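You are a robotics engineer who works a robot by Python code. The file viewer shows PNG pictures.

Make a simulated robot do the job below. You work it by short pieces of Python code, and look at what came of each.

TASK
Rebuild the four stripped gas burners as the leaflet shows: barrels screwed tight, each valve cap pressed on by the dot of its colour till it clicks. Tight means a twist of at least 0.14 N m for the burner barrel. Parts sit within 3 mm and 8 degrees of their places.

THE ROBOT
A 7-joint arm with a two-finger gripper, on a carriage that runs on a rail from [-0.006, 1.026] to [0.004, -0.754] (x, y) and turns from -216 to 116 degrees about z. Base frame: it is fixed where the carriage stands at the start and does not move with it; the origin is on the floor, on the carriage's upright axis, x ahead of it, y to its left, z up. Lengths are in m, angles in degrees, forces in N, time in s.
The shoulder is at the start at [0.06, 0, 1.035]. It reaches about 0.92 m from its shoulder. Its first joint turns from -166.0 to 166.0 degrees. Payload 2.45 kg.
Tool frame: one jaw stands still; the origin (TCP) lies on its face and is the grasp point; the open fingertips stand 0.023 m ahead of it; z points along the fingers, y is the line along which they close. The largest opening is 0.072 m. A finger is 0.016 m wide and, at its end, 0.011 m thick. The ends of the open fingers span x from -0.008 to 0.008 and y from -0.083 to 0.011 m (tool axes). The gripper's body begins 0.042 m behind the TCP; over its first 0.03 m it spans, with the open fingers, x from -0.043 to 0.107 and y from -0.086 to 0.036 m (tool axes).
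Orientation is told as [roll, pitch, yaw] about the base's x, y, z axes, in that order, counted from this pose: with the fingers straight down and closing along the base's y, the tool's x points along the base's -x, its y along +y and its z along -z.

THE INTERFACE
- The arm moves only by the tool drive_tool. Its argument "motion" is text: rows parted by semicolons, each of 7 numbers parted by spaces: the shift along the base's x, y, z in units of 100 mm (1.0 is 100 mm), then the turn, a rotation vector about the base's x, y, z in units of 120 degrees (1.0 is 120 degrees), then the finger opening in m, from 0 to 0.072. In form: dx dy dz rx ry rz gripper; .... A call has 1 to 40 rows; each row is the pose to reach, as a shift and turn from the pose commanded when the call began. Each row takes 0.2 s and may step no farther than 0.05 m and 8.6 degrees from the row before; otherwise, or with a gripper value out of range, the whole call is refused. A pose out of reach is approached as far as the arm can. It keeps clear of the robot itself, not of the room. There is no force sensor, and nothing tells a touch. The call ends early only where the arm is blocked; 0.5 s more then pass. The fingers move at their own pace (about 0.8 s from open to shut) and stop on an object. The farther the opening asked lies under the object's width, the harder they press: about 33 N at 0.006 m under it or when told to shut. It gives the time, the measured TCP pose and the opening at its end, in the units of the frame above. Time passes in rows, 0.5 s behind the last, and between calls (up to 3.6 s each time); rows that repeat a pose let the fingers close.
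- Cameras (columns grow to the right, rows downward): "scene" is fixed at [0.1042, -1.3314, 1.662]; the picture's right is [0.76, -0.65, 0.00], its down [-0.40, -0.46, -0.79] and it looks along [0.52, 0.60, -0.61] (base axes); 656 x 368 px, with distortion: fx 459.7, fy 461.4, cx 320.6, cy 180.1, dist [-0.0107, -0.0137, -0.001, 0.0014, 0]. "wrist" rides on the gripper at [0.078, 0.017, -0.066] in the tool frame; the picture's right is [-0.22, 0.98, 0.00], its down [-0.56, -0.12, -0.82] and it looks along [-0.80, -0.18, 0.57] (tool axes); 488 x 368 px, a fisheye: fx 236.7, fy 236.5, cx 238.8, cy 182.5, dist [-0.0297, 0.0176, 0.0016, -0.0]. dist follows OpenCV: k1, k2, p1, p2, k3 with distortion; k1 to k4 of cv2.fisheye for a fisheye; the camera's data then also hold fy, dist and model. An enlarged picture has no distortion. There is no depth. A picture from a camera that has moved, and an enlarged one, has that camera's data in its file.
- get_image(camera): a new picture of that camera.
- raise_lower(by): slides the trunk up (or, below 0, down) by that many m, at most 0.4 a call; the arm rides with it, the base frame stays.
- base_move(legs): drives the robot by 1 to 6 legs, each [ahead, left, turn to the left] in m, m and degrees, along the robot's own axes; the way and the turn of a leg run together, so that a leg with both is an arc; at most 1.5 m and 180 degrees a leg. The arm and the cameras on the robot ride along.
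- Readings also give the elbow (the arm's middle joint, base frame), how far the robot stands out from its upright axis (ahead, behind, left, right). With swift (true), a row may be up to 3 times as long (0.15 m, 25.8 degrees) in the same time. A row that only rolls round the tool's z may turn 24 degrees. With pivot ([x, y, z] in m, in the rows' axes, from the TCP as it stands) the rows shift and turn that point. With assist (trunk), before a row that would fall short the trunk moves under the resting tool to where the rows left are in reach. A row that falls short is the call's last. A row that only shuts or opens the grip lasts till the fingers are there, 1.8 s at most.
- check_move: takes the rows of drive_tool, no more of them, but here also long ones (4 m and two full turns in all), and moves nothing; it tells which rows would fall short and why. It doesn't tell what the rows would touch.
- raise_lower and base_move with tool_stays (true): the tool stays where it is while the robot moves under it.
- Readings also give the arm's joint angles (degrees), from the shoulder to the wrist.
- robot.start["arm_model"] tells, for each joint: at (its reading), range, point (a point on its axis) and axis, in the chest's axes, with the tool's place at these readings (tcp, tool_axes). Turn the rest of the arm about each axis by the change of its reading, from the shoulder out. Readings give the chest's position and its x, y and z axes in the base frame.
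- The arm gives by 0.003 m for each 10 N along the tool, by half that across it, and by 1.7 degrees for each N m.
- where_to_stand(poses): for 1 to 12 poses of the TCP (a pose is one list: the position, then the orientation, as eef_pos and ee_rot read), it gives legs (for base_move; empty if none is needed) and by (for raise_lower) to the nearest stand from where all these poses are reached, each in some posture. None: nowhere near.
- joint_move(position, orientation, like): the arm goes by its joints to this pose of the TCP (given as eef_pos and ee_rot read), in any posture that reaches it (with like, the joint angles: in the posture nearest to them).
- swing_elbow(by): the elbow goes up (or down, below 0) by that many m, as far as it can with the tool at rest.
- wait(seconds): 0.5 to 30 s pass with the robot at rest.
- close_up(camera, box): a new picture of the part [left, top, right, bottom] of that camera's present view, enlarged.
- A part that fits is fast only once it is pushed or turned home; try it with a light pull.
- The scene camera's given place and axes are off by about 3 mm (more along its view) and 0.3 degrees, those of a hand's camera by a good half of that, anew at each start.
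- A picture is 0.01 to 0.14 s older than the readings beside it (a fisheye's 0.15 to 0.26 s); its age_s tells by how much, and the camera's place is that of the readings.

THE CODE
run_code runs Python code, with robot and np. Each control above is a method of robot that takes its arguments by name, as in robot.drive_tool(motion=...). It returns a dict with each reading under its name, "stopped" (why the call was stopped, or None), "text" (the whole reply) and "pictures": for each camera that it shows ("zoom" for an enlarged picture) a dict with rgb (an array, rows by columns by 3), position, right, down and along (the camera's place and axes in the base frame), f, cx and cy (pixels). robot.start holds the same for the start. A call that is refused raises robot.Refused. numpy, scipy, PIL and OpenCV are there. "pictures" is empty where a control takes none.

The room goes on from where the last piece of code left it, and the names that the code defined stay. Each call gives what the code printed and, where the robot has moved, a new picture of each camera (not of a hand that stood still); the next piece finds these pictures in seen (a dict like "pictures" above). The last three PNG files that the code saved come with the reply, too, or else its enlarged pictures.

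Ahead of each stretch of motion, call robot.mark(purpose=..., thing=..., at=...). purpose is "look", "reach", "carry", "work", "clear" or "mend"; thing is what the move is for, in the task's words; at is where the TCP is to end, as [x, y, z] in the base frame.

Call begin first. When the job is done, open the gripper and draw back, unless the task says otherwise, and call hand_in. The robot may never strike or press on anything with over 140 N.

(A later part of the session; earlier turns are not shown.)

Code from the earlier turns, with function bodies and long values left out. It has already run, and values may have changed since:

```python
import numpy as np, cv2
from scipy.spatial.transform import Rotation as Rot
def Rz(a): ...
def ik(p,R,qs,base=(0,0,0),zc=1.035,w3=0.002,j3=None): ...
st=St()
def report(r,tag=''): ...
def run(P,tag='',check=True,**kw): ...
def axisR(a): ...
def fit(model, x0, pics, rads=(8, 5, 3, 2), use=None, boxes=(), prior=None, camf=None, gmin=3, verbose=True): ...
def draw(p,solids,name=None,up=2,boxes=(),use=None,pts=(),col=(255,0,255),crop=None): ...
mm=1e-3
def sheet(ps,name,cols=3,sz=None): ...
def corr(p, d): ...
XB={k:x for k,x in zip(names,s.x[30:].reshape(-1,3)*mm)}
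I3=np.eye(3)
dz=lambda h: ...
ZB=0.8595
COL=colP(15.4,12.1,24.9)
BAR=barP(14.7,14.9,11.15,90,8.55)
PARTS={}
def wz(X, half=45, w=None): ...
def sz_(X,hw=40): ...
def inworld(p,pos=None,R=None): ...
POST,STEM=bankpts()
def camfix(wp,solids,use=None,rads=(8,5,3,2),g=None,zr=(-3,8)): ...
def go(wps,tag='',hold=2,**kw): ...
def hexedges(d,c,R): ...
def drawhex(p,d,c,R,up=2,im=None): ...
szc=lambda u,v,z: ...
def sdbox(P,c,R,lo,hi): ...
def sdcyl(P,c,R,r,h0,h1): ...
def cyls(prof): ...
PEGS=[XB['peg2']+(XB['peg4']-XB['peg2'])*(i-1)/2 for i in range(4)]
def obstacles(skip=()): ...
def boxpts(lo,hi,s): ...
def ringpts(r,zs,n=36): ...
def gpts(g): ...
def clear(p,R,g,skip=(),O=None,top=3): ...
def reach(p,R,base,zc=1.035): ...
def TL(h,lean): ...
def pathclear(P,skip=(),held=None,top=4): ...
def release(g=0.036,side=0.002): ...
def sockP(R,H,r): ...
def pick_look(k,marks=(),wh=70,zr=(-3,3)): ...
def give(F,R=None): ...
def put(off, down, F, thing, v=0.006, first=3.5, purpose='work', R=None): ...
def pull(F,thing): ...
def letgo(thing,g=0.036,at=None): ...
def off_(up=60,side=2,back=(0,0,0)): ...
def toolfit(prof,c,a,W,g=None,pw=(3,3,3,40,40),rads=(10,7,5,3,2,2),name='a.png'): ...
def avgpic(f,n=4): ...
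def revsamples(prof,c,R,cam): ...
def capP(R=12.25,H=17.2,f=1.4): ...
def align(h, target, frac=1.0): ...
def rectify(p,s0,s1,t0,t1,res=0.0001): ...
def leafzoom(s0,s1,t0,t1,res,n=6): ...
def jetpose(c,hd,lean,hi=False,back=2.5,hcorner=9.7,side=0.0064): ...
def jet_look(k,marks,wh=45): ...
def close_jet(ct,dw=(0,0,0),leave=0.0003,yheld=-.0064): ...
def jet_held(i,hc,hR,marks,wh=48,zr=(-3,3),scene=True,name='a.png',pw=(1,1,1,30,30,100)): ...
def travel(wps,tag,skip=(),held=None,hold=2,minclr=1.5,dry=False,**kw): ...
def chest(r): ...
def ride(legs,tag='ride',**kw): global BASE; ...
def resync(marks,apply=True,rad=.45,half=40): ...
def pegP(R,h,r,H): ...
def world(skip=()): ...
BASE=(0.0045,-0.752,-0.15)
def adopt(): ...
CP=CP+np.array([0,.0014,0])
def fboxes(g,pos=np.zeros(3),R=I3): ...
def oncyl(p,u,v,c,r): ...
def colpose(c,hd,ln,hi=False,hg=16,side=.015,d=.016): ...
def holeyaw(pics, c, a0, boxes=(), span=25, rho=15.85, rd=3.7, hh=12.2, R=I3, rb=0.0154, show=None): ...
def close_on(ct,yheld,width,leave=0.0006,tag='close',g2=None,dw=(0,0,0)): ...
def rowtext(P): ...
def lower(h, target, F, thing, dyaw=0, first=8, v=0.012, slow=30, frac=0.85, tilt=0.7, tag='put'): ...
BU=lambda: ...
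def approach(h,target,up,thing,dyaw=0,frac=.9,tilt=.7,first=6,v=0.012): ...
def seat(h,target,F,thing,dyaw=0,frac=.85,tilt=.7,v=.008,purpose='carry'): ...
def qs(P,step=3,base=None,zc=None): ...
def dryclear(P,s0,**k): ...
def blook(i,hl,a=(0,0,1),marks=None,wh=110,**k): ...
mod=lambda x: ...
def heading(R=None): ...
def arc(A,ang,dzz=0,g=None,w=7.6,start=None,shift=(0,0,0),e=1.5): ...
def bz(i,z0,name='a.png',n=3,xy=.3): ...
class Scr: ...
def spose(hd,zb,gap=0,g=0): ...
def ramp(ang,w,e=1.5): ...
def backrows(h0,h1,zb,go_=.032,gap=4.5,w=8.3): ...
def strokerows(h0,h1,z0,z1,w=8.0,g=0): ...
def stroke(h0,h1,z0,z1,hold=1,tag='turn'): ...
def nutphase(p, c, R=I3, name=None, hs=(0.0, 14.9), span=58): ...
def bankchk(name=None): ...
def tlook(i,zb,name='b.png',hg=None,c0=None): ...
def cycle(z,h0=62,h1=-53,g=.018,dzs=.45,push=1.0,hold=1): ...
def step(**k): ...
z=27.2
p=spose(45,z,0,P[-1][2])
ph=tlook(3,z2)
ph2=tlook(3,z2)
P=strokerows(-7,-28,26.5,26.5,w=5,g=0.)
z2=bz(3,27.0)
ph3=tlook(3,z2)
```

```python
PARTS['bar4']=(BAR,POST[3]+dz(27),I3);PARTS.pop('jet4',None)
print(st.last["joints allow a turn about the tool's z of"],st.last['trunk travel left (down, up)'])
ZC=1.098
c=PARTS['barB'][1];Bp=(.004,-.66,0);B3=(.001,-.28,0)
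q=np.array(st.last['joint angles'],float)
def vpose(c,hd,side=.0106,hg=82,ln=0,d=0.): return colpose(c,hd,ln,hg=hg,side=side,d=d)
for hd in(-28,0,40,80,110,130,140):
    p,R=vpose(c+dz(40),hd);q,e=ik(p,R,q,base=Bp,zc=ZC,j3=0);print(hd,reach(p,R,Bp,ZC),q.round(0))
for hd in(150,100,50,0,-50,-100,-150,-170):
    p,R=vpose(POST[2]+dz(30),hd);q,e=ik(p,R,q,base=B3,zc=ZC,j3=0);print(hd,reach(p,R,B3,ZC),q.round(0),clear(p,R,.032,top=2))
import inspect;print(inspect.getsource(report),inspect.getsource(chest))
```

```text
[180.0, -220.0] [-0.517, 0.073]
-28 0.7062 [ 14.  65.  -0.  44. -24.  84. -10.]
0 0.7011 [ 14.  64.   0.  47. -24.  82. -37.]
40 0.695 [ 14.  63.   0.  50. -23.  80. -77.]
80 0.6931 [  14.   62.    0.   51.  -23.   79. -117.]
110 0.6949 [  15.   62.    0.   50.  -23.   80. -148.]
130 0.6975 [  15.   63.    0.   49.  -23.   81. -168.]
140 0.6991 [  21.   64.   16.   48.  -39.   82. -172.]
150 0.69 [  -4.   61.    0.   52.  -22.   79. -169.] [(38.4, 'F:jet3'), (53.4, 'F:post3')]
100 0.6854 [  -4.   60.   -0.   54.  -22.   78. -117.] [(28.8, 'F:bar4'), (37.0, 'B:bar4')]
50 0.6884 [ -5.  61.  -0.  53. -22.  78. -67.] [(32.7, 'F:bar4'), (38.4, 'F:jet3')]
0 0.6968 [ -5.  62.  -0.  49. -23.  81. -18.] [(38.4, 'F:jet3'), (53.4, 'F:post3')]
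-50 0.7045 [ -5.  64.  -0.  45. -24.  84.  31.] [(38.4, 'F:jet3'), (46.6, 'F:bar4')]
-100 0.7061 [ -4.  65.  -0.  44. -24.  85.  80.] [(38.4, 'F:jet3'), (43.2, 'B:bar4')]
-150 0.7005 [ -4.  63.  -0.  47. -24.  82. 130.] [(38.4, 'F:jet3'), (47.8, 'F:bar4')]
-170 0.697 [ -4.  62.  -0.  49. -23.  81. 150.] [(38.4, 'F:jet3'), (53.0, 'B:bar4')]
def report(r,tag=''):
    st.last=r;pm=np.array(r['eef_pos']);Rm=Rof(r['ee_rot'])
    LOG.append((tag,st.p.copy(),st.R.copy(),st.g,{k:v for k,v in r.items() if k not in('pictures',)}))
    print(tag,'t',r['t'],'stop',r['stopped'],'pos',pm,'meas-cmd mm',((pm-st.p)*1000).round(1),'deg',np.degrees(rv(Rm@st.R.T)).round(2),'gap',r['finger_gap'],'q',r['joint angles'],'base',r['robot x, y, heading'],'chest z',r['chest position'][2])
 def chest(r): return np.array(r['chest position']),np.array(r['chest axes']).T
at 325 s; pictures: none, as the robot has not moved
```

```python
robot.mark(purpose='clear',thing='burner barrel',at=(st.p+dz(65)).tolist())
p=spose(-28,27,0,0.);p2=spose(-28,27,3.5,.034)
run([(p[0],p[1],.034),p2],'let go')
def lift(by,tag='trunk',**kw):
    z0=st.last['chest position'][2];r=robot.raise_lower(by=by,**kw)
    if not kw.get('tool_stays'): st.p=st.p+dz(by*1000)
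    report(r,tag);print('trunk moved',r['chest position'][2]-z0);return r
lift(.065)
dy=-.41
pB,RB=vpose(c,122,side=.01115+.0045)
p1=pB+dz(50)+np.array([-.0025,-dy,0]);print(p1,st.p,pB)
W=[(st.p*.5+p1*.5+dz(12),TL(47,15),None),(p1,RB,.036)]
P=travel(W,'x',dry=True,hold=0);qs(P,3)
print(robot.check_move(motion=rowtext(P))['text'])
```

```text
let go t 326.6 stop None pos [ 0.8353 -0.2199  0.969 ] meas-cmd mm [-0.1  0.3  0.3] deg [-0.38  0.1  -0.08] gap 0.0339 q [-22.4, 64.6, -40.8, 53.8, 10.3, 44.1, 14.8] base [0.0016, -0.2495, -0.4] chest z 1.0328
trunk t 328.0 stop None pos [ 0.8353 -0.2207  1.0321] meas-cmd mm [-0.1 -0.5 -1.6] deg [-0.38  0.1   0.02] gap 0.0339 q [-22.8, 65.0, -42.2, 53.8, 12.2, 44.4, 13.7] base [0.0016, -0.2495, -0.4] chest z 1.098
trunk moved 0.06520000000000015
[ 0.72685516 -0.43229113  0.99149998] [ 0.83539329 -0.22019339  1.03366663] [ 0.72935516 -0.84229113  0.94149998]
22 rows; clear [(13.2, 'F:bar4', 3), (70.5, 'B:bar4', 0), (94.2, 'F:post4', 4)]
0 [ 0.834 -0.224  1.033] [-23.  65. -42.  55.  15.  44.   9.] 0.0 0.6849 0.034
3 [ 0.818 -0.253  1.031] [-19.  62. -42.  60.  34.  48. -32.] 0.0 0.6728 0.034
6 [ 0.803 -0.284  1.028] [-13.  62. -42.  57.  37.  62. -66.] 0.0 0.678 0.034
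9 [ 0.787 -0.315  1.026] [ -7.  65. -42.  49.  31.  81. -92.] 0.0 0.6961 0.034
12 [ 0.771 -0.346  1.018] [  -3.   67.  -42.   44.   24.   92. -117.] 0.0 0.7058 0.0344
15 [ 0.755 -0.378  1.009] [  -1.   68.  -42.   44.   19.   94. -141.] 0.0 0.7057 0.035
18 [ 0.739 -0.409  0.999] [   0.   67.  -42.   47.   16.   93. -164.] 0.0 0.7014 0.0356
21 [ 0.727 -0.432  0.991] [   6.   63.  -24.   50.   -1.   83. -172.] 0.0 0.6949 0.036
every row is in reach
at 328 s; pictures: scene, wrist
```

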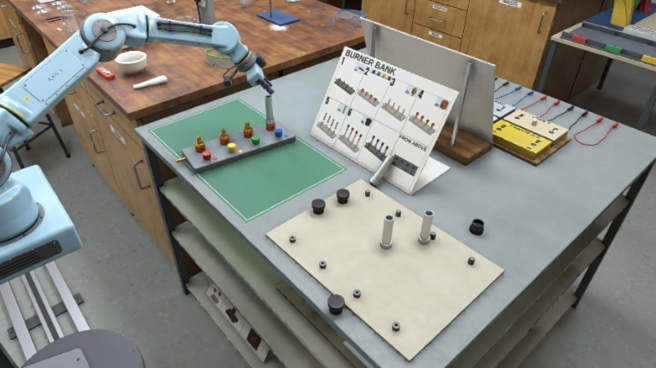

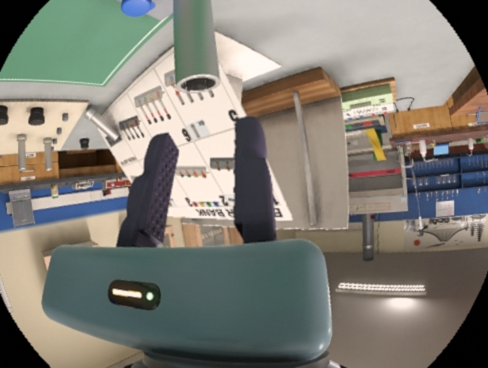

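```python
pB,RB=vpose(c,114,side=.01115+.0045)
p1=pB+dz(50)+np.array([-.0025,-dy,0])
W=[(st.p*.5+p1*.5+dz(14),TL(43,15),None),(p1,RB,.036)]
robot.mark(purpose='reach',thing='burner barrel',at=pB.tolist())
travel(W,'to barB',hold=0,w=8.2)
ride([[0,dy,0]])
ct=pick_look('barB',marks=[PARTS['barC'][1]+dz(10),np.r_[PEGS[1][:2],ZB+.01],XB['sock3']],wh=80)
print(st.p+st.d[:3]*mm-pB)
```

```text
20 rows; clear [(13.6, 'F:bar4', 3), (70.6, 'B:bar4', 0), (95.0, 'F:post4', 3)]
to barB t 332.5 stop None pos [ 0.7242 -0.4298  0.9907] meas-cmd mm [-1.6  0.6 -0.8] deg [-0.28 -0.35  0.2 ] gap 0.0351 q [17.4, 61.2, 6.2, 51.6, -28.6, 79.4, -149.2] base [0.0016, -0.2495, -0.4] chest z 1.0979
ride t 335.3 stop None pos [ 0.7269 -0.8466  0.9898] meas-cmd mm [ 0.5  0.4 -1.7] deg [-0.25 -0.44  0.11] gap 0.0351 q [17.4, 61.2, 6.2, 51.6, -28.5, 79.3, -149.1] base [0.0026, -0.6589, -0.9] chest z 1.0976
BASE [ 0.0023 -0.6592 -0.6589] [0.9999, -0.0115, 0.0]
fit n 952 med px 0.3
cam corr [-0.56 -1.92  0.38  2.33 -9.38  1.5 ] base in tool [ -7.18 -19.58 132.61]
[-0.00246599 -0.00853781  0.05038012]
at 335 s; pictures: scene, wrist, a.png
```

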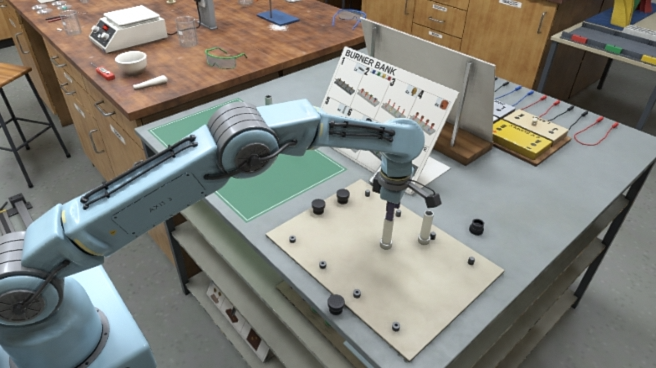

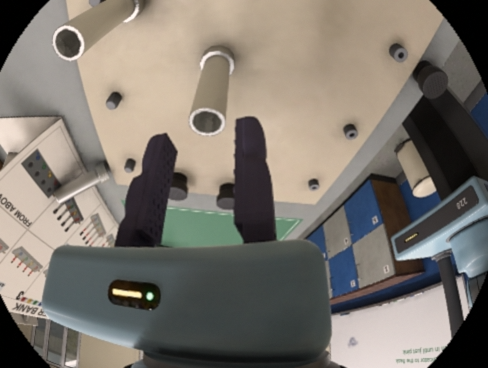

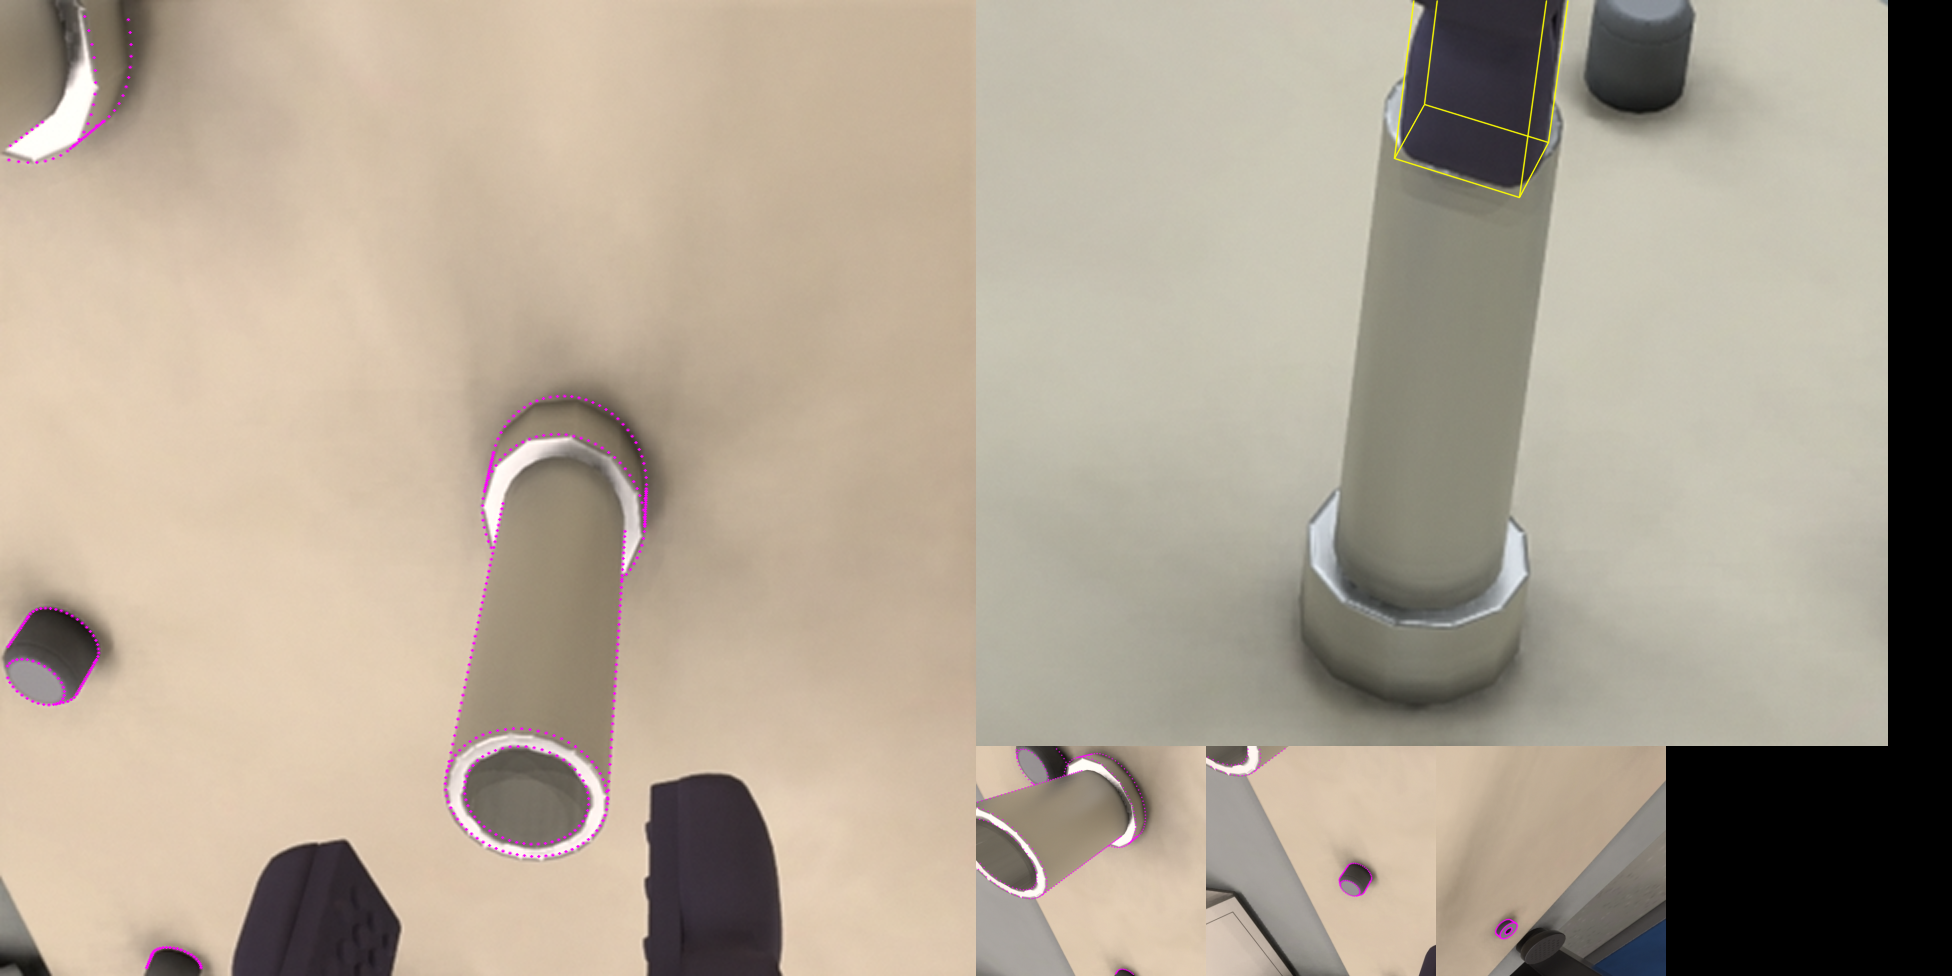

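```python
adopt()
Qt=Rot.from_rotvec(np.array([1,8.5,0])*mm).as_matrix()
RB=Qt@TL(114,0);pB=c+dz(82)-TL(114,0)@np.array([0,-.0147,0])
robot.mark(purpose='reach',thing='burner barrel',at=pB.tolist())
travel([(pB+dz(38),RB,None,.012),(pB,None,None,.018)],'down',minclr=1,hold=2,blend=.005)
ct=pick_look('barB',marks=[PARTS['barC'][1]+dz(10),np.r_[PEGS[1][:2],ZB+.01],XB['sock3']],wh=100)
Rc=Rot.from_rotvec(st.d[3:]*mm).as_matrix()@st.R
cg=ct+Rc.T@dz(75);print('grip point in tool',cg*1000,Rc[:,2])
```

```text
7 rows; clear [(3.5, 'F:barB', 3), (33.8, 'B:barB', 4), (58.6, 'F:board', 4), (58.7, 'B:barC', 4), (60.1, 'F:barC', 4), (66.6, 'F:table', 4)]
down t 337.4 stop None pos [ 0.729  -0.8381  0.9396] meas-cmd mm [-0.2  1.9 -1.9] deg [-0.18 -0.21  0.2 ] gap 0.0351 q [16.8, 65.0, 6.5, 52.3, -27.7, 74.4, -146.4] base [0.0026, -0.6594, -0.9] chest z 1.0976
fit n 1026 med px 0.38
cam corr [-0.48 -1.    0.38 -0.14 -7.7   1.91] base in tool [ -0.77 -15.27  82.24]
grip point in tool [ -0.85648251 -15.24534645   7.24099002] [-0.00080589  0.00085195 -0.99999931]
at 337 s; pictures: scene, wrist, a.png
```

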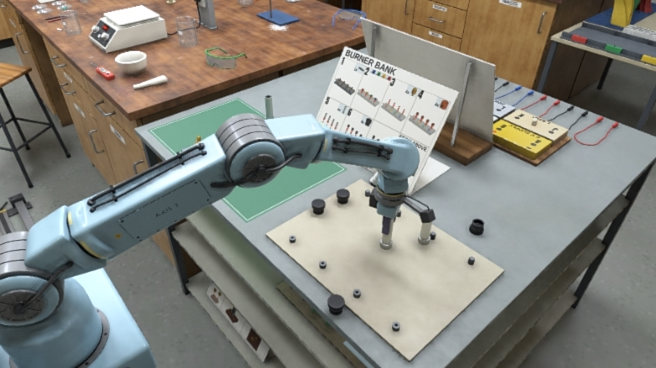

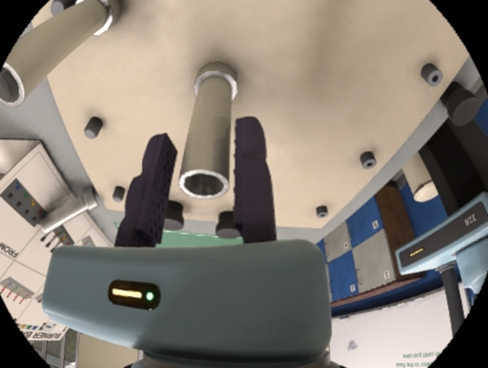

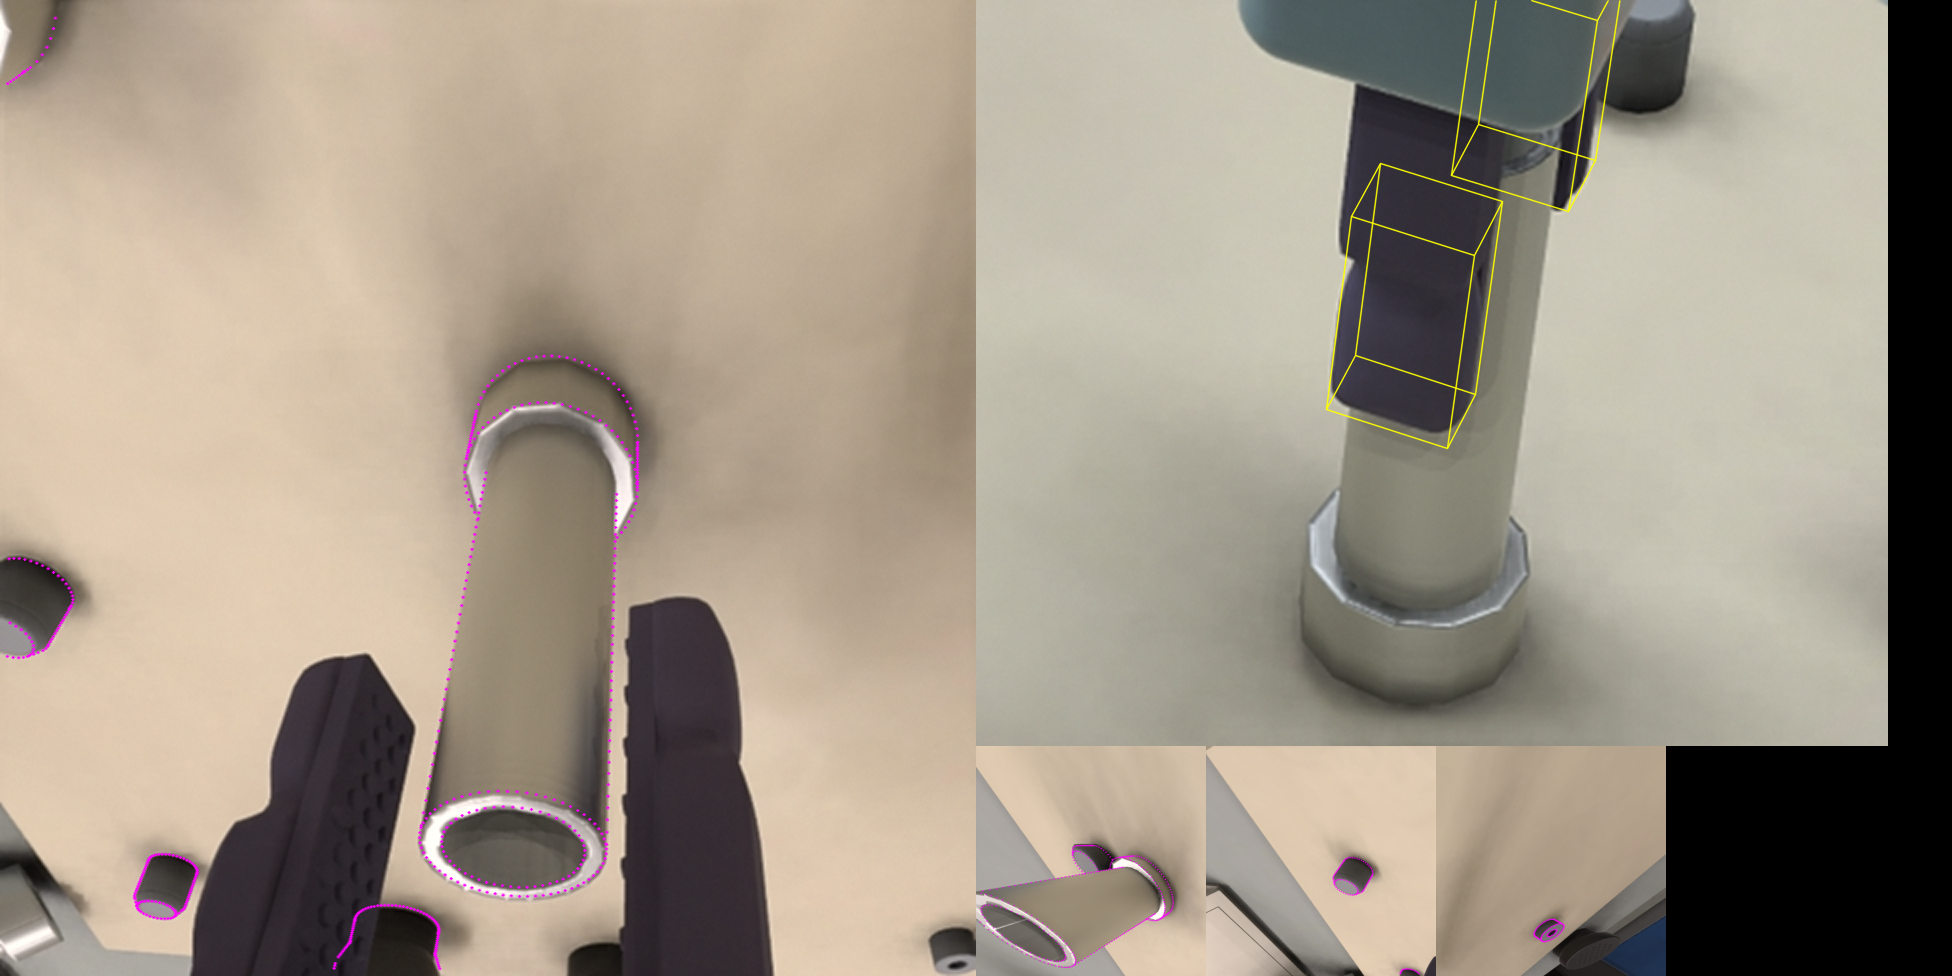

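```python
adopt()
robot.mark(purpose='reach',thing='burner barrel',at=st.p.tolist())
g_=close_on(cg,-.0106,.0223,g2=0.0);hc=g_+np.array([0,0,.075]);hR=np.diag([1.,-1,-1]);print(hc,st.last['finger_gap'])
assert .019<st.last['finger_gap']<.023
del PARTS['barB']
dy=.38;Rp=Qt@TL(138,0);ph=POST[2]+dz(59)-TL(138,0)@hc;p1=ph+np.array([.002,-dy,0]);print(reach(p1,Rp,BASE,ZC))
robot.mark(purpose='carry',thing='burner barrel',at=ph.tolist())
travel([(st.p+dz(10),None,None,.007),(st.p+dz(60),None,None,.022),(p1,Rp,None,.04)],'carry',held=(BAR,hc,hR,.021),hold=0,blend=.02)
assert st.last['finger_gap']>.019
ride([[0,dy,0]])
assert st.last['finger_gap']>.019
h=blook(2,hc,marks=[POST[2]+dz(20),STEM[2]+dz(10),STEM[3]+dz(10),POST[3]+dz(25)],wh=100)
```

```text
close t 338.5 stop None pos [ 0.7336 -0.8357  0.9404] meas-cmd mm [ 1.2  3.6 -1.4] deg [-0.27 -0.25  0.2 ] gap 0.0211 q [16.4, 65.7, 6.4, 50.7, -28.0, 75.5, -146.7] base [0.0026, -0.6594, -0.9] chest z 1.0976
[-0.00085648 -0.0106      0.08224099] 0.0211
0.6947
11 rows; clear [(1.0, 'H:board', 0), (9.0, 'H:table', 0), (43.3, 'H:headB', 8), (49.0, 'H:headA', 8), (58.8, 'B:barC', 0), (60.1, 'F:board', 0)]
carry t 341.1 stop None pos [ 0.7486 -0.6095  1.0131] meas-cmd mm [ 2.   4.4 -4.3] deg [-0.13 -0.42  0.2 ] gap 0.0211 q [-0.7, 59.9, 11.0, 50.4, -34.2, 83.6, -153.3] base [0.0026, -0.6594, -0.9] chest z 1.0976
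ride t 343.8 stop None pos [ 0.7463 -0.2417  1.0143] meas-cmd mm [-0.1  3.6 -3.1] deg [-0.13 -0.42  0.06] gap 0.0211 q [-0.6, 59.9, 11.0, 50.3, -34.2, 83.7, -153.3] base [0.0008, -0.2857, -1.1] chest z 1.098
BASE [ 0.0019 -0.2874 -0.9225] [0.9999, -0.0161, -0.0001]
fit n 2747 med px 0.5
fit n 442 med px 0.39
cam corr [ 1.08  1.38 -1.69  6.08 -1.35  6.73] in tool [ -1.4  -11.21  82.37] axis [ 0.011 -0.008  1.   ]
base off [ 2.23 -9.08 57.14] tilt deg [ 0.62 -0.47]
at 344 s; pictures: scene, wrist, a.png
```

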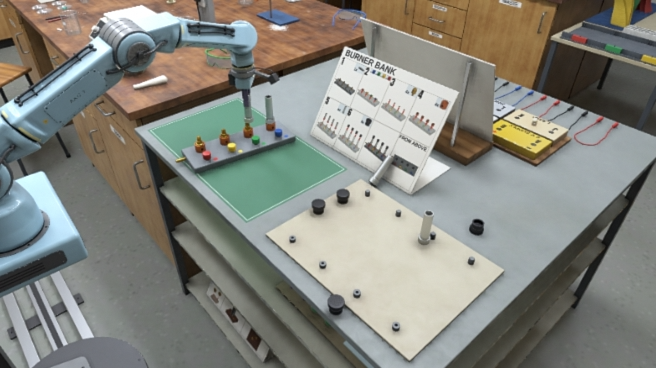

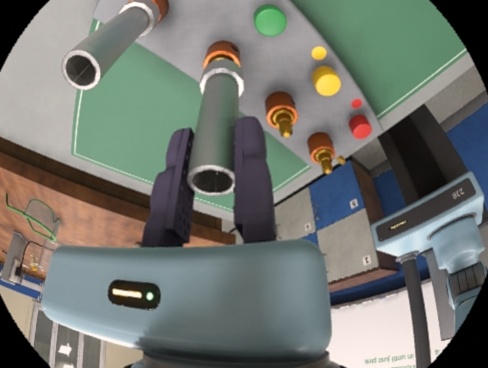

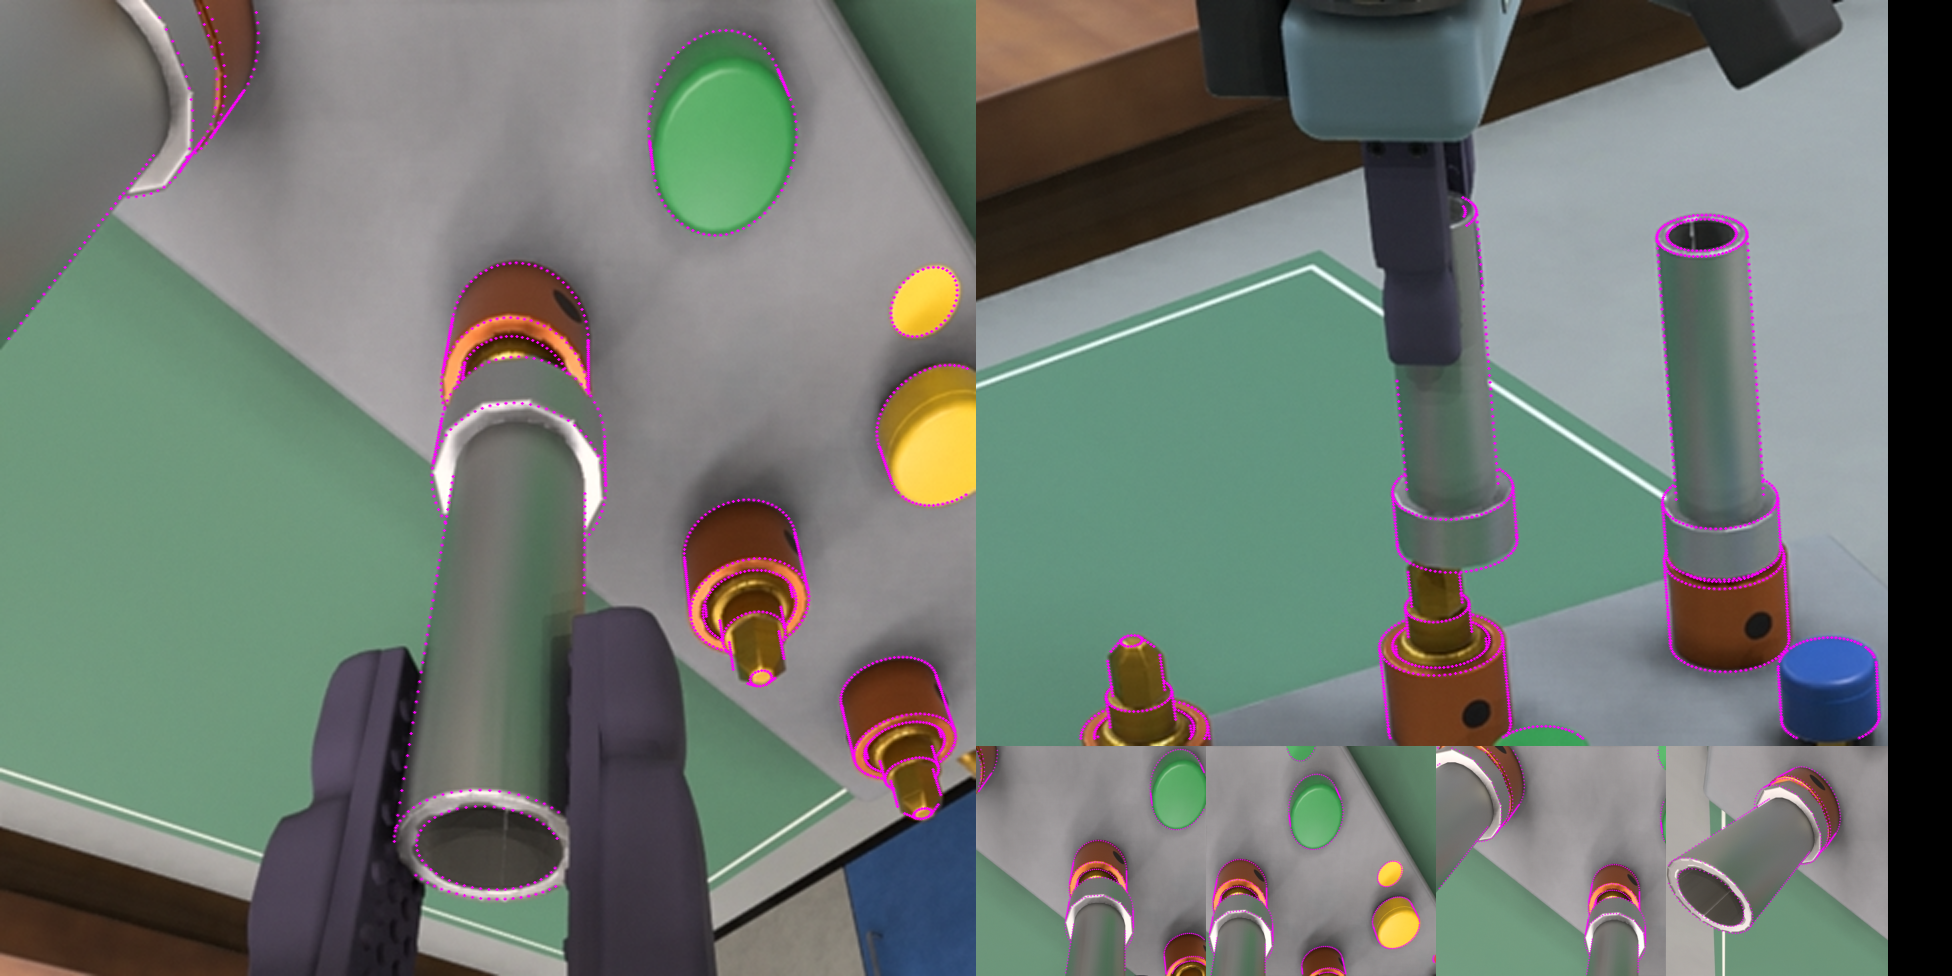

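```python
def approach(h,target,up,thing,dyaw=0,frac=.9,tilt=.7,first=6,v=0.012,hold=2,v1=.008):
    adopt();a=h[2][:,2];vv=np.cross(a,[0,0,1]);Q=Rz(dyaw)@Rot.from_rotvec(vv*tilt).as_matrix()
    off=h[1]-target;t=target+np.r_[off[:2]*(1-frac),0];hl=st.R.T@(h[1]-st.p);ps=t-Q@(h[1]-st.p);R=Q@st.R;st.seat=ps
    W=[(ps+dz(off[2]*1000-first),R,None,v1),(ps+dz(up),None,None,v)]
    robot.mark(purpose='carry',thing=thing,at=ps.tolist());go(W,'approach',blend=0.002,hold=hold);return hl
hl=approach(h,POST[2],38.5,'burner barrel',frac=.97,tilt=.8,first=2,v=.007,hold=3)
h=blook(2,hl,marks=[POST[2]+dz(20),STEM[2]+dz(10),STEM[3]+dz(10),POST[3]+dz(25)],wh=100)
```

```text
approach t 346.4 stop None pos [ 0.7437 -0.2325  0.9955] meas-cmd mm [-0.9  2.  -1.5] deg [-0.1  -0.29  0.07] gap 0.0211 q [-1.2, 60.3, 11.2, 53.0, -33.5, 79.6, -150.4] base [0.0008, -0.2852, -1.1] chest z 1.098
fit n 2164 med px 0.51
fit n 411 med px 0.33
cam corr [-0.72  0.97 -0.33  9.31 -1.71  5.7 ] in tool [  0.29 -10.41  81.63] axis [-0.     0.011  1.   ]
base off [ 0.06 -1.03 38.92] tilt deg [-0.03  0.65]
at 346 s; pictures: scene, wrist, a.png
```

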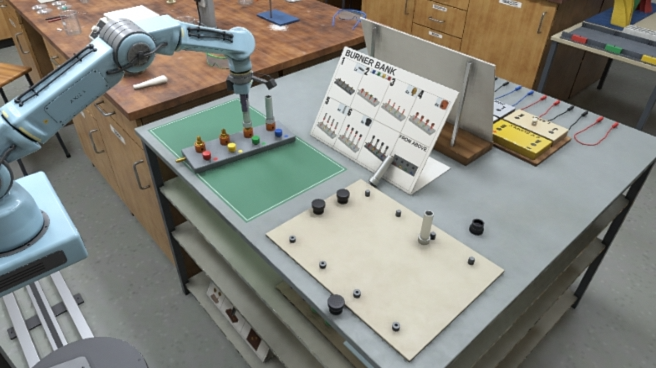

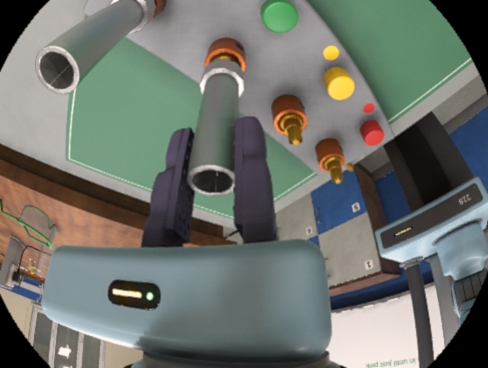

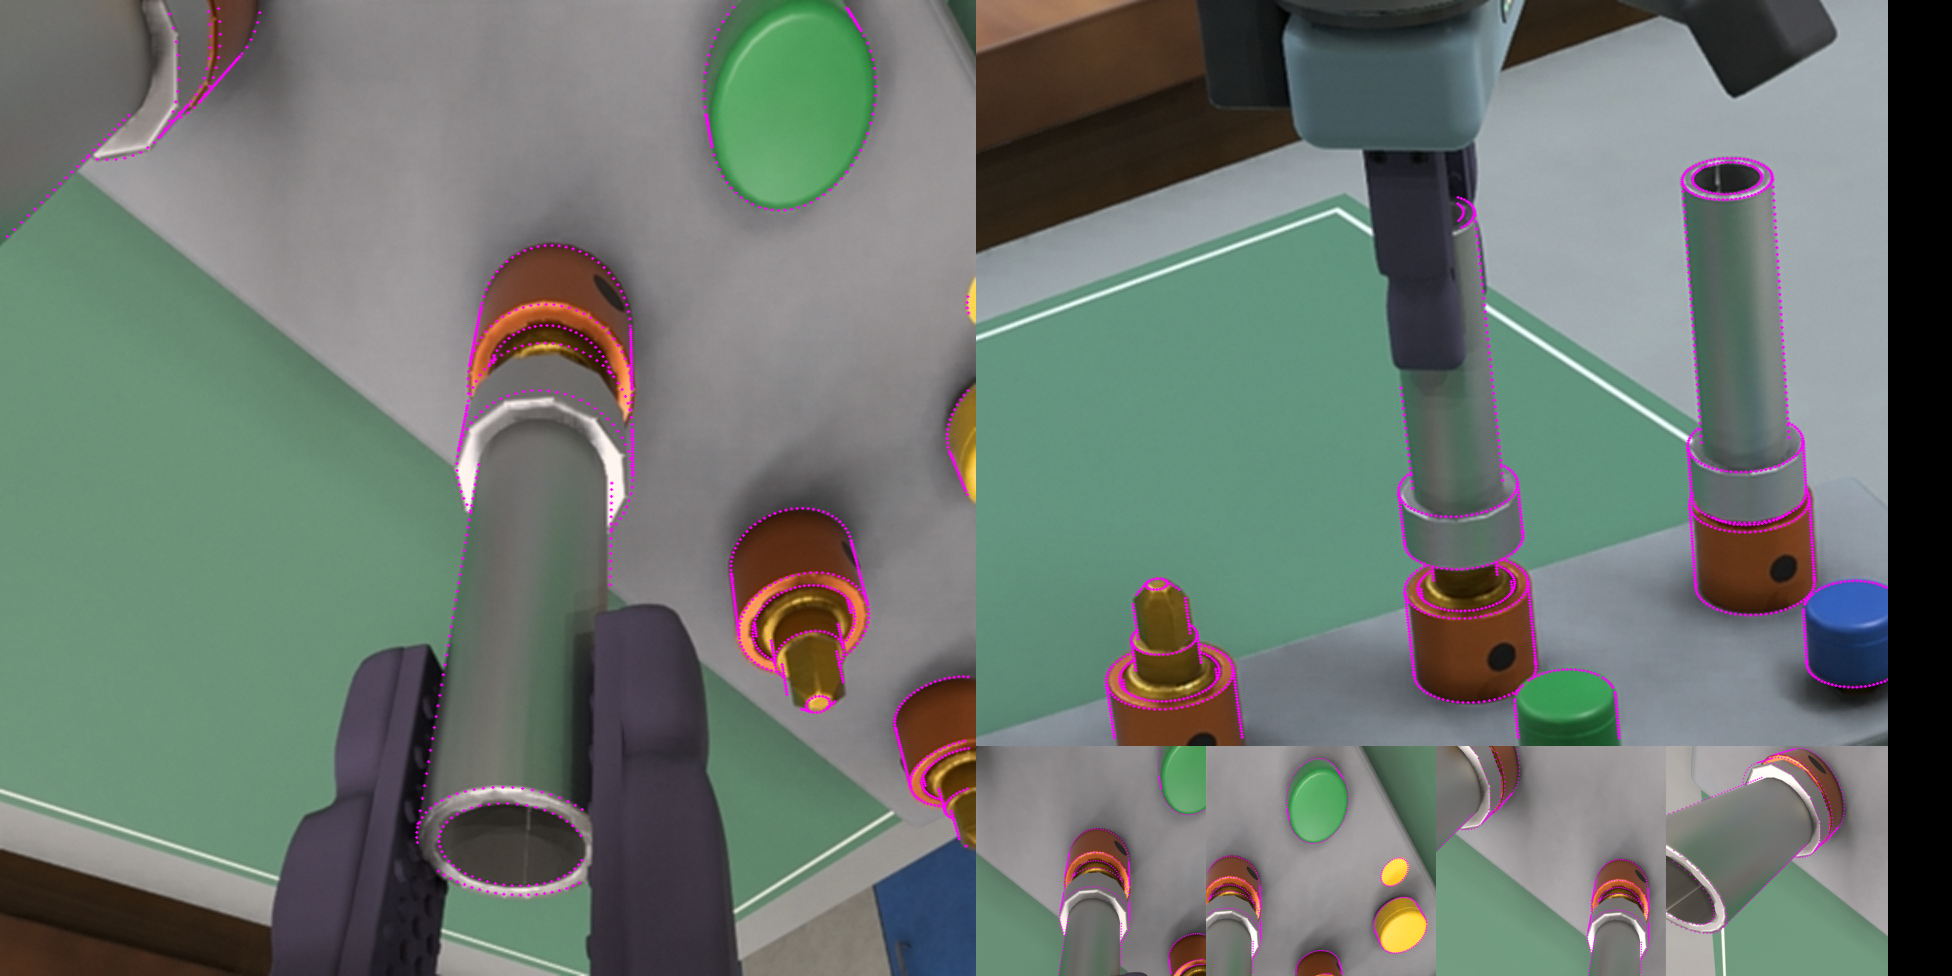

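```python
class Poly(list): pass
def barprof(rn=14.7,hn=14.5,rt=11.15,H=90): return Poly([(0.00855,0.0,1,0),(rn*mm,0.0,1,1),(rn*mm,hn*mm,1,0),(rt*mm,hn*mm,0,1),(rt*mm,(H-.2)*mm,1,0),(0.00855,H*mm,1,0)])
def revpts(prof,c,R,k,t,ph):
    A=np.array([x[:2] for x in prof])
    if isinstance(prof,Poly):
        f=np.cos(np.pi/12)/np.cos(ph%(np.pi/6)-np.pi/12);k2=(k+1)%len(A);fa=np.where((k==1)|(k==2),f,1);fb=np.where((k2==1)|(k2==2),f,1)
        rh=np.stack([A[k,0]*fa*(1-t)+A[k2,0]*fb*t,A[k,1]*(1-t)+A[k2,1]*t],1)
    else: rh=A[k]*(1-t[:,None])+A[(k+1)%len(A)]*t[:,None]
    return c+np.stack([rh[:,0]*np.cos(ph),rh[:,0]*np.sin(ph),rh[:,1]],1)@R.T
S4=avgpic(lambda:sz_(POST[3]+dz(50),36),3);WS=world(('bar4',))
mod=lambda x:[(barprof(x[3],x[4],x[6]),POST[3]+x[:3]*mm,Rz(x[5]))]+WS
x=fit(mod,np.array([0,0,27,14.7,14.5,26.5,11.15]),[S4,st.W[-1]],(4,3,2,1.5),use=[0],prior=lambda x:(x-[0,0,27,14.7,14.5,26.5,11.15])/[.3,.3,.3,1,1,3,.3]);print(x.round(2))
sheet([draw(S4,mod(x),use=[0],up=2),draw(st.W[-1],mod(x),use=[0],up=2)],'a.png',2)
```

```text
fit n 500 med px 0.36
[-0.16 -0.05 26.89 14.62 14.77 28.31 11.12]
at 346 s; pictures: none, as the robot has not moved
```

```python
BP=barprof(14.65,14.8,11.13)
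def blook(i,hl,a=None,marks=None,wh=95,name='a.png',zr=(-3,5),both=False):
    a=np.array([0,0,1.]) if a is None else np.array(a,float);c=st.p+st.R@hl;w=robot.get_image(camera='wrist')['pictures']['wrist']
    marks=marks if marks is not None else [STEM[j]+dz(10) for j in range(4) if abs(j-i)<2]
    W=[wz(c+a*.045,wh,w),wz(c,45,w)]+[wz(t,50,w) for t in marks];S=sz_(c+a*.03,48);S2=sz_(c,28);WS=world()
    use=[j for j in BU() if WS[j][0] is not COL or True]
    d=camfix(W,WS+[(BAR,c,axisR(a))],use=use,zr=zr);wp=[corr(inworld(p),d) for p in W]
    pos=st.p+d[:3]*mm;Rc=Rot.from_rotvec(d[3:]*mm).as_matrix()@st.R;pc=wp[0]['position']-Rc@CP;B=fboxes(st.last['finger_gap'],pc,Rc)
    c=pc+Rc@hl;a=Rc@st.R.T@a;R0_=Rot.from_rotvec(np.cross([0,0,1],a)).as_matrix()
    ph,_=nutphase(wp[1],c,R0_)
    mod=lambda x:[(BP,c+x[:3]*mm,Rot.from_rotvec([x[3]*mm,x[4]*mm,0]).as_matrix()@R0_@Rz(ph+x[5]))]+WS
    pr=lambda x:x/np.array([.7,.7,1,6,6,4])
    if both:
        for nm,ps in(('wrist',wp[:2]),('scene',[S,S2])):
            x=fit(mod,np.zeros(6),ps,(6,4,3,2),use=[0],boxes=B,prior=pr,verbose=False);print(nm,((mod(x)[0][1]-POST[i])*1000).round(2),np.degrees(mod(x)[0][2][:2,2]).round(2))
    x=fit(mod,np.zeros(6),wp[:2]+[S,S2],(6,4,3,2),use=[0],boxes=B,prior=pr);h=mod(x)[0]
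    sheet([draw(wp[1],[h]+WS,boxes=B,up=2),np.concatenate([draw(S2,[h]+WS,boxes=B,up=2)[:,200:1112],cv2.resize(draw(wp[0],[h]+WS,boxes=B,up=1),(230,230),interpolation=cv2.INTER_AREA).repeat(1,0)[:,np.r_[0:230,[0]*682]]],0)],name,2)
    st.W,st.S,st.d=wp,S,d;st.hc=Rc.T@(h[1]-pc);st.ha=Rc.T@h[2][:,2];st.ph=(ph+x[5])%30
    print('cam corr',d.round(2),'in tool',(st.hc*1000).round(2),st.ha.round(3),'| base off',((h[1]-POST[i])*1000).round(2),'tilt',np.degrees(h[2][:2,2]).round(2),'phase',round(st.ph,1));return h
h=blook(2,np.array([-.001,-.0108,.0823]),both=True)
```

```text
fit n 1922 med px 0.51
wrist [-0.5   0.86 38.69] [-0.1  -0.18]
scene [ 0.72  0.19 37.65] [-0.17 -0.24]
fit n 440 med px 0.45
cam corr [-1.36  1.3  -0.2   8.7  -5.02  6.09] in tool [ -0.47 -10.73  83.19] [-0.003 -0.006 -1.   ] | base off [-0.63  1.11 37.93] tilt [-0.22  0.19] phase 24.5
at 346 s; pictures: a.png
```

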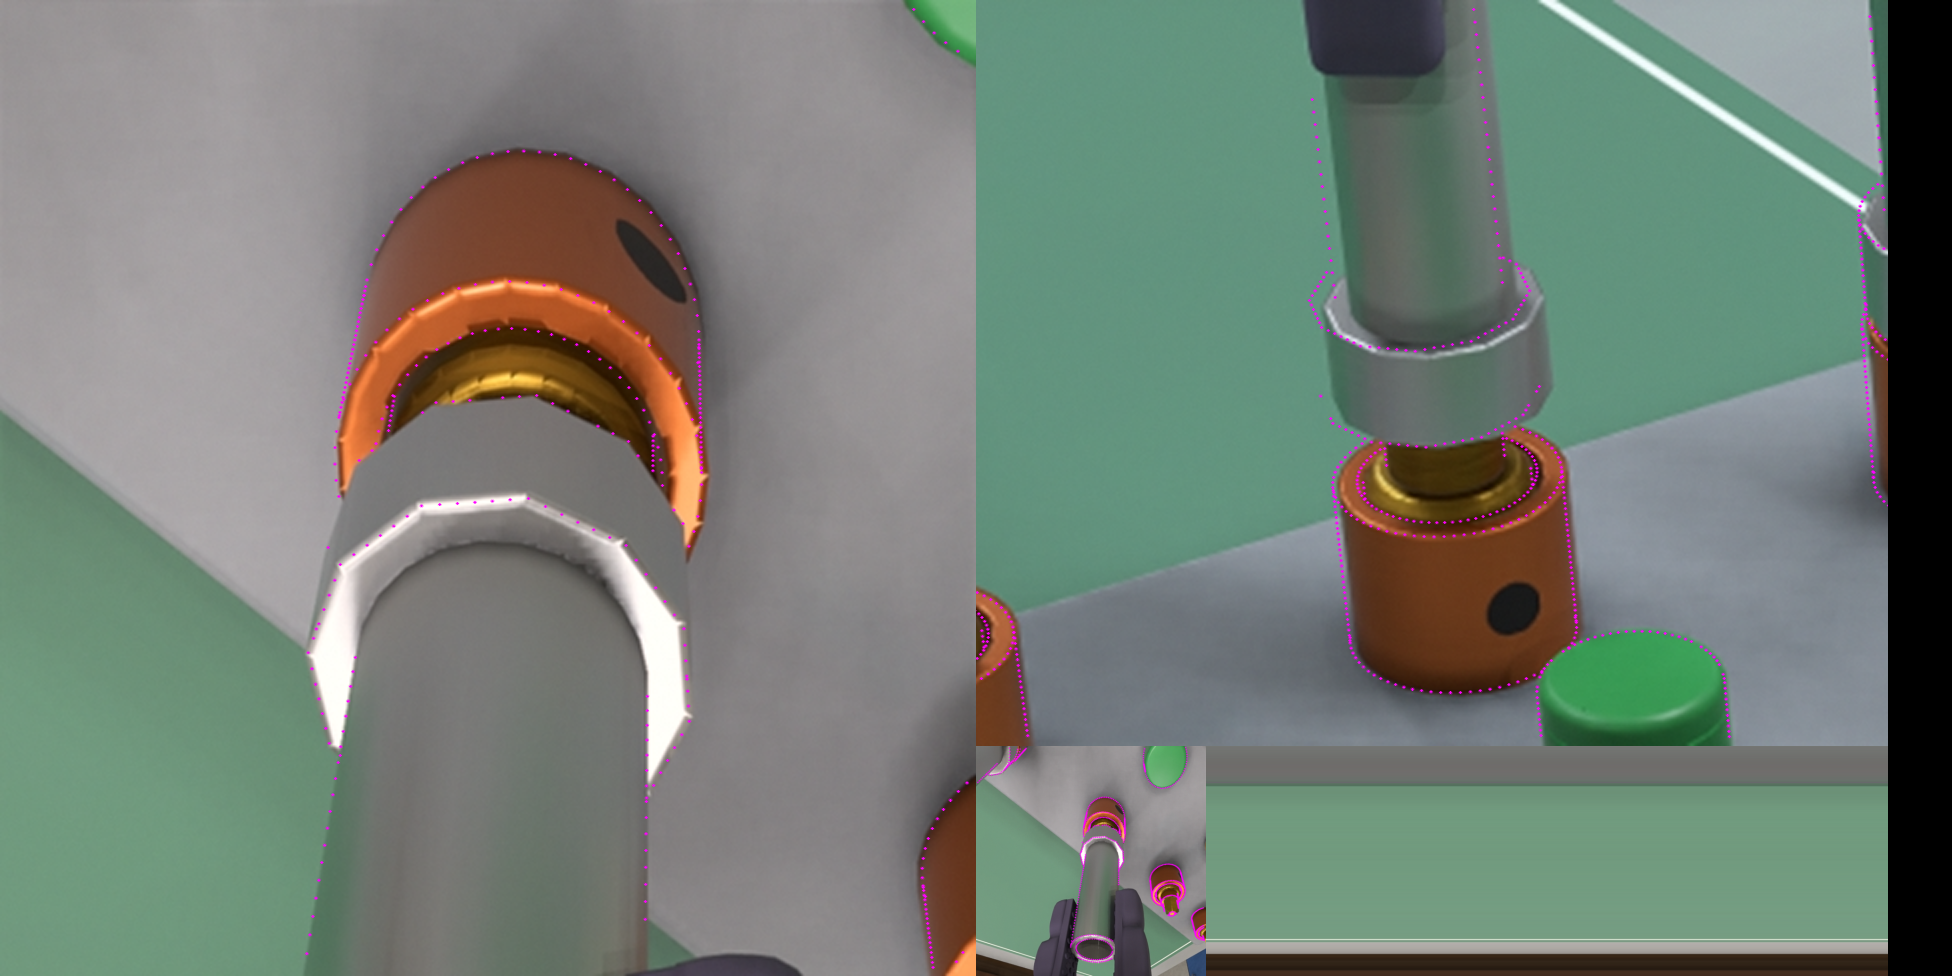

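```python
sh=np.array([.1,-.25,0])*mm
robot.mark(purpose='carry',thing='burner barrel',at=(st.p+sh-dz(7)).tolist())
go([(st.p+sh-dz(7),None,None,.002)],'lower',hold=1)
hcB=np.array([-.0008,-.0108,.0826])
h=blook(2,hcB+st.R.T@dz(1.5),both=True)
```

```text
lower t 347.8 stop None pos [ 0.7437 -0.232   0.9891] meas-cmd mm [-1.   2.8 -0.9] deg [-0.1  -0.29  0.07] gap 0.0211 q [-1.2, 60.6, 11.2, 53.3, -33.4, 78.8, -150.0] base [0.0008, -0.2852, -1.1] chest z 1.097
fit n 1769 med px 0.5
wrist [-0.4  -0.01 32.79] [ 0.06 -0.24]
scene [-0.04 -0.32 32.89] [-0.21 -0.07]
fit n 587 med px 0.33
cam corr [-1.14  0.62  0.88  9.13 -3.7   5.5 ] in tool [ -0.04 -10.53  82.36] [ 0.004 -0.002 -1.   ] | base off [-0.28 -0.17 32.93] tilt [ 0.03 -0.25] phase 22.6
at 348 s; pictures: scene, wrist, a.png
```

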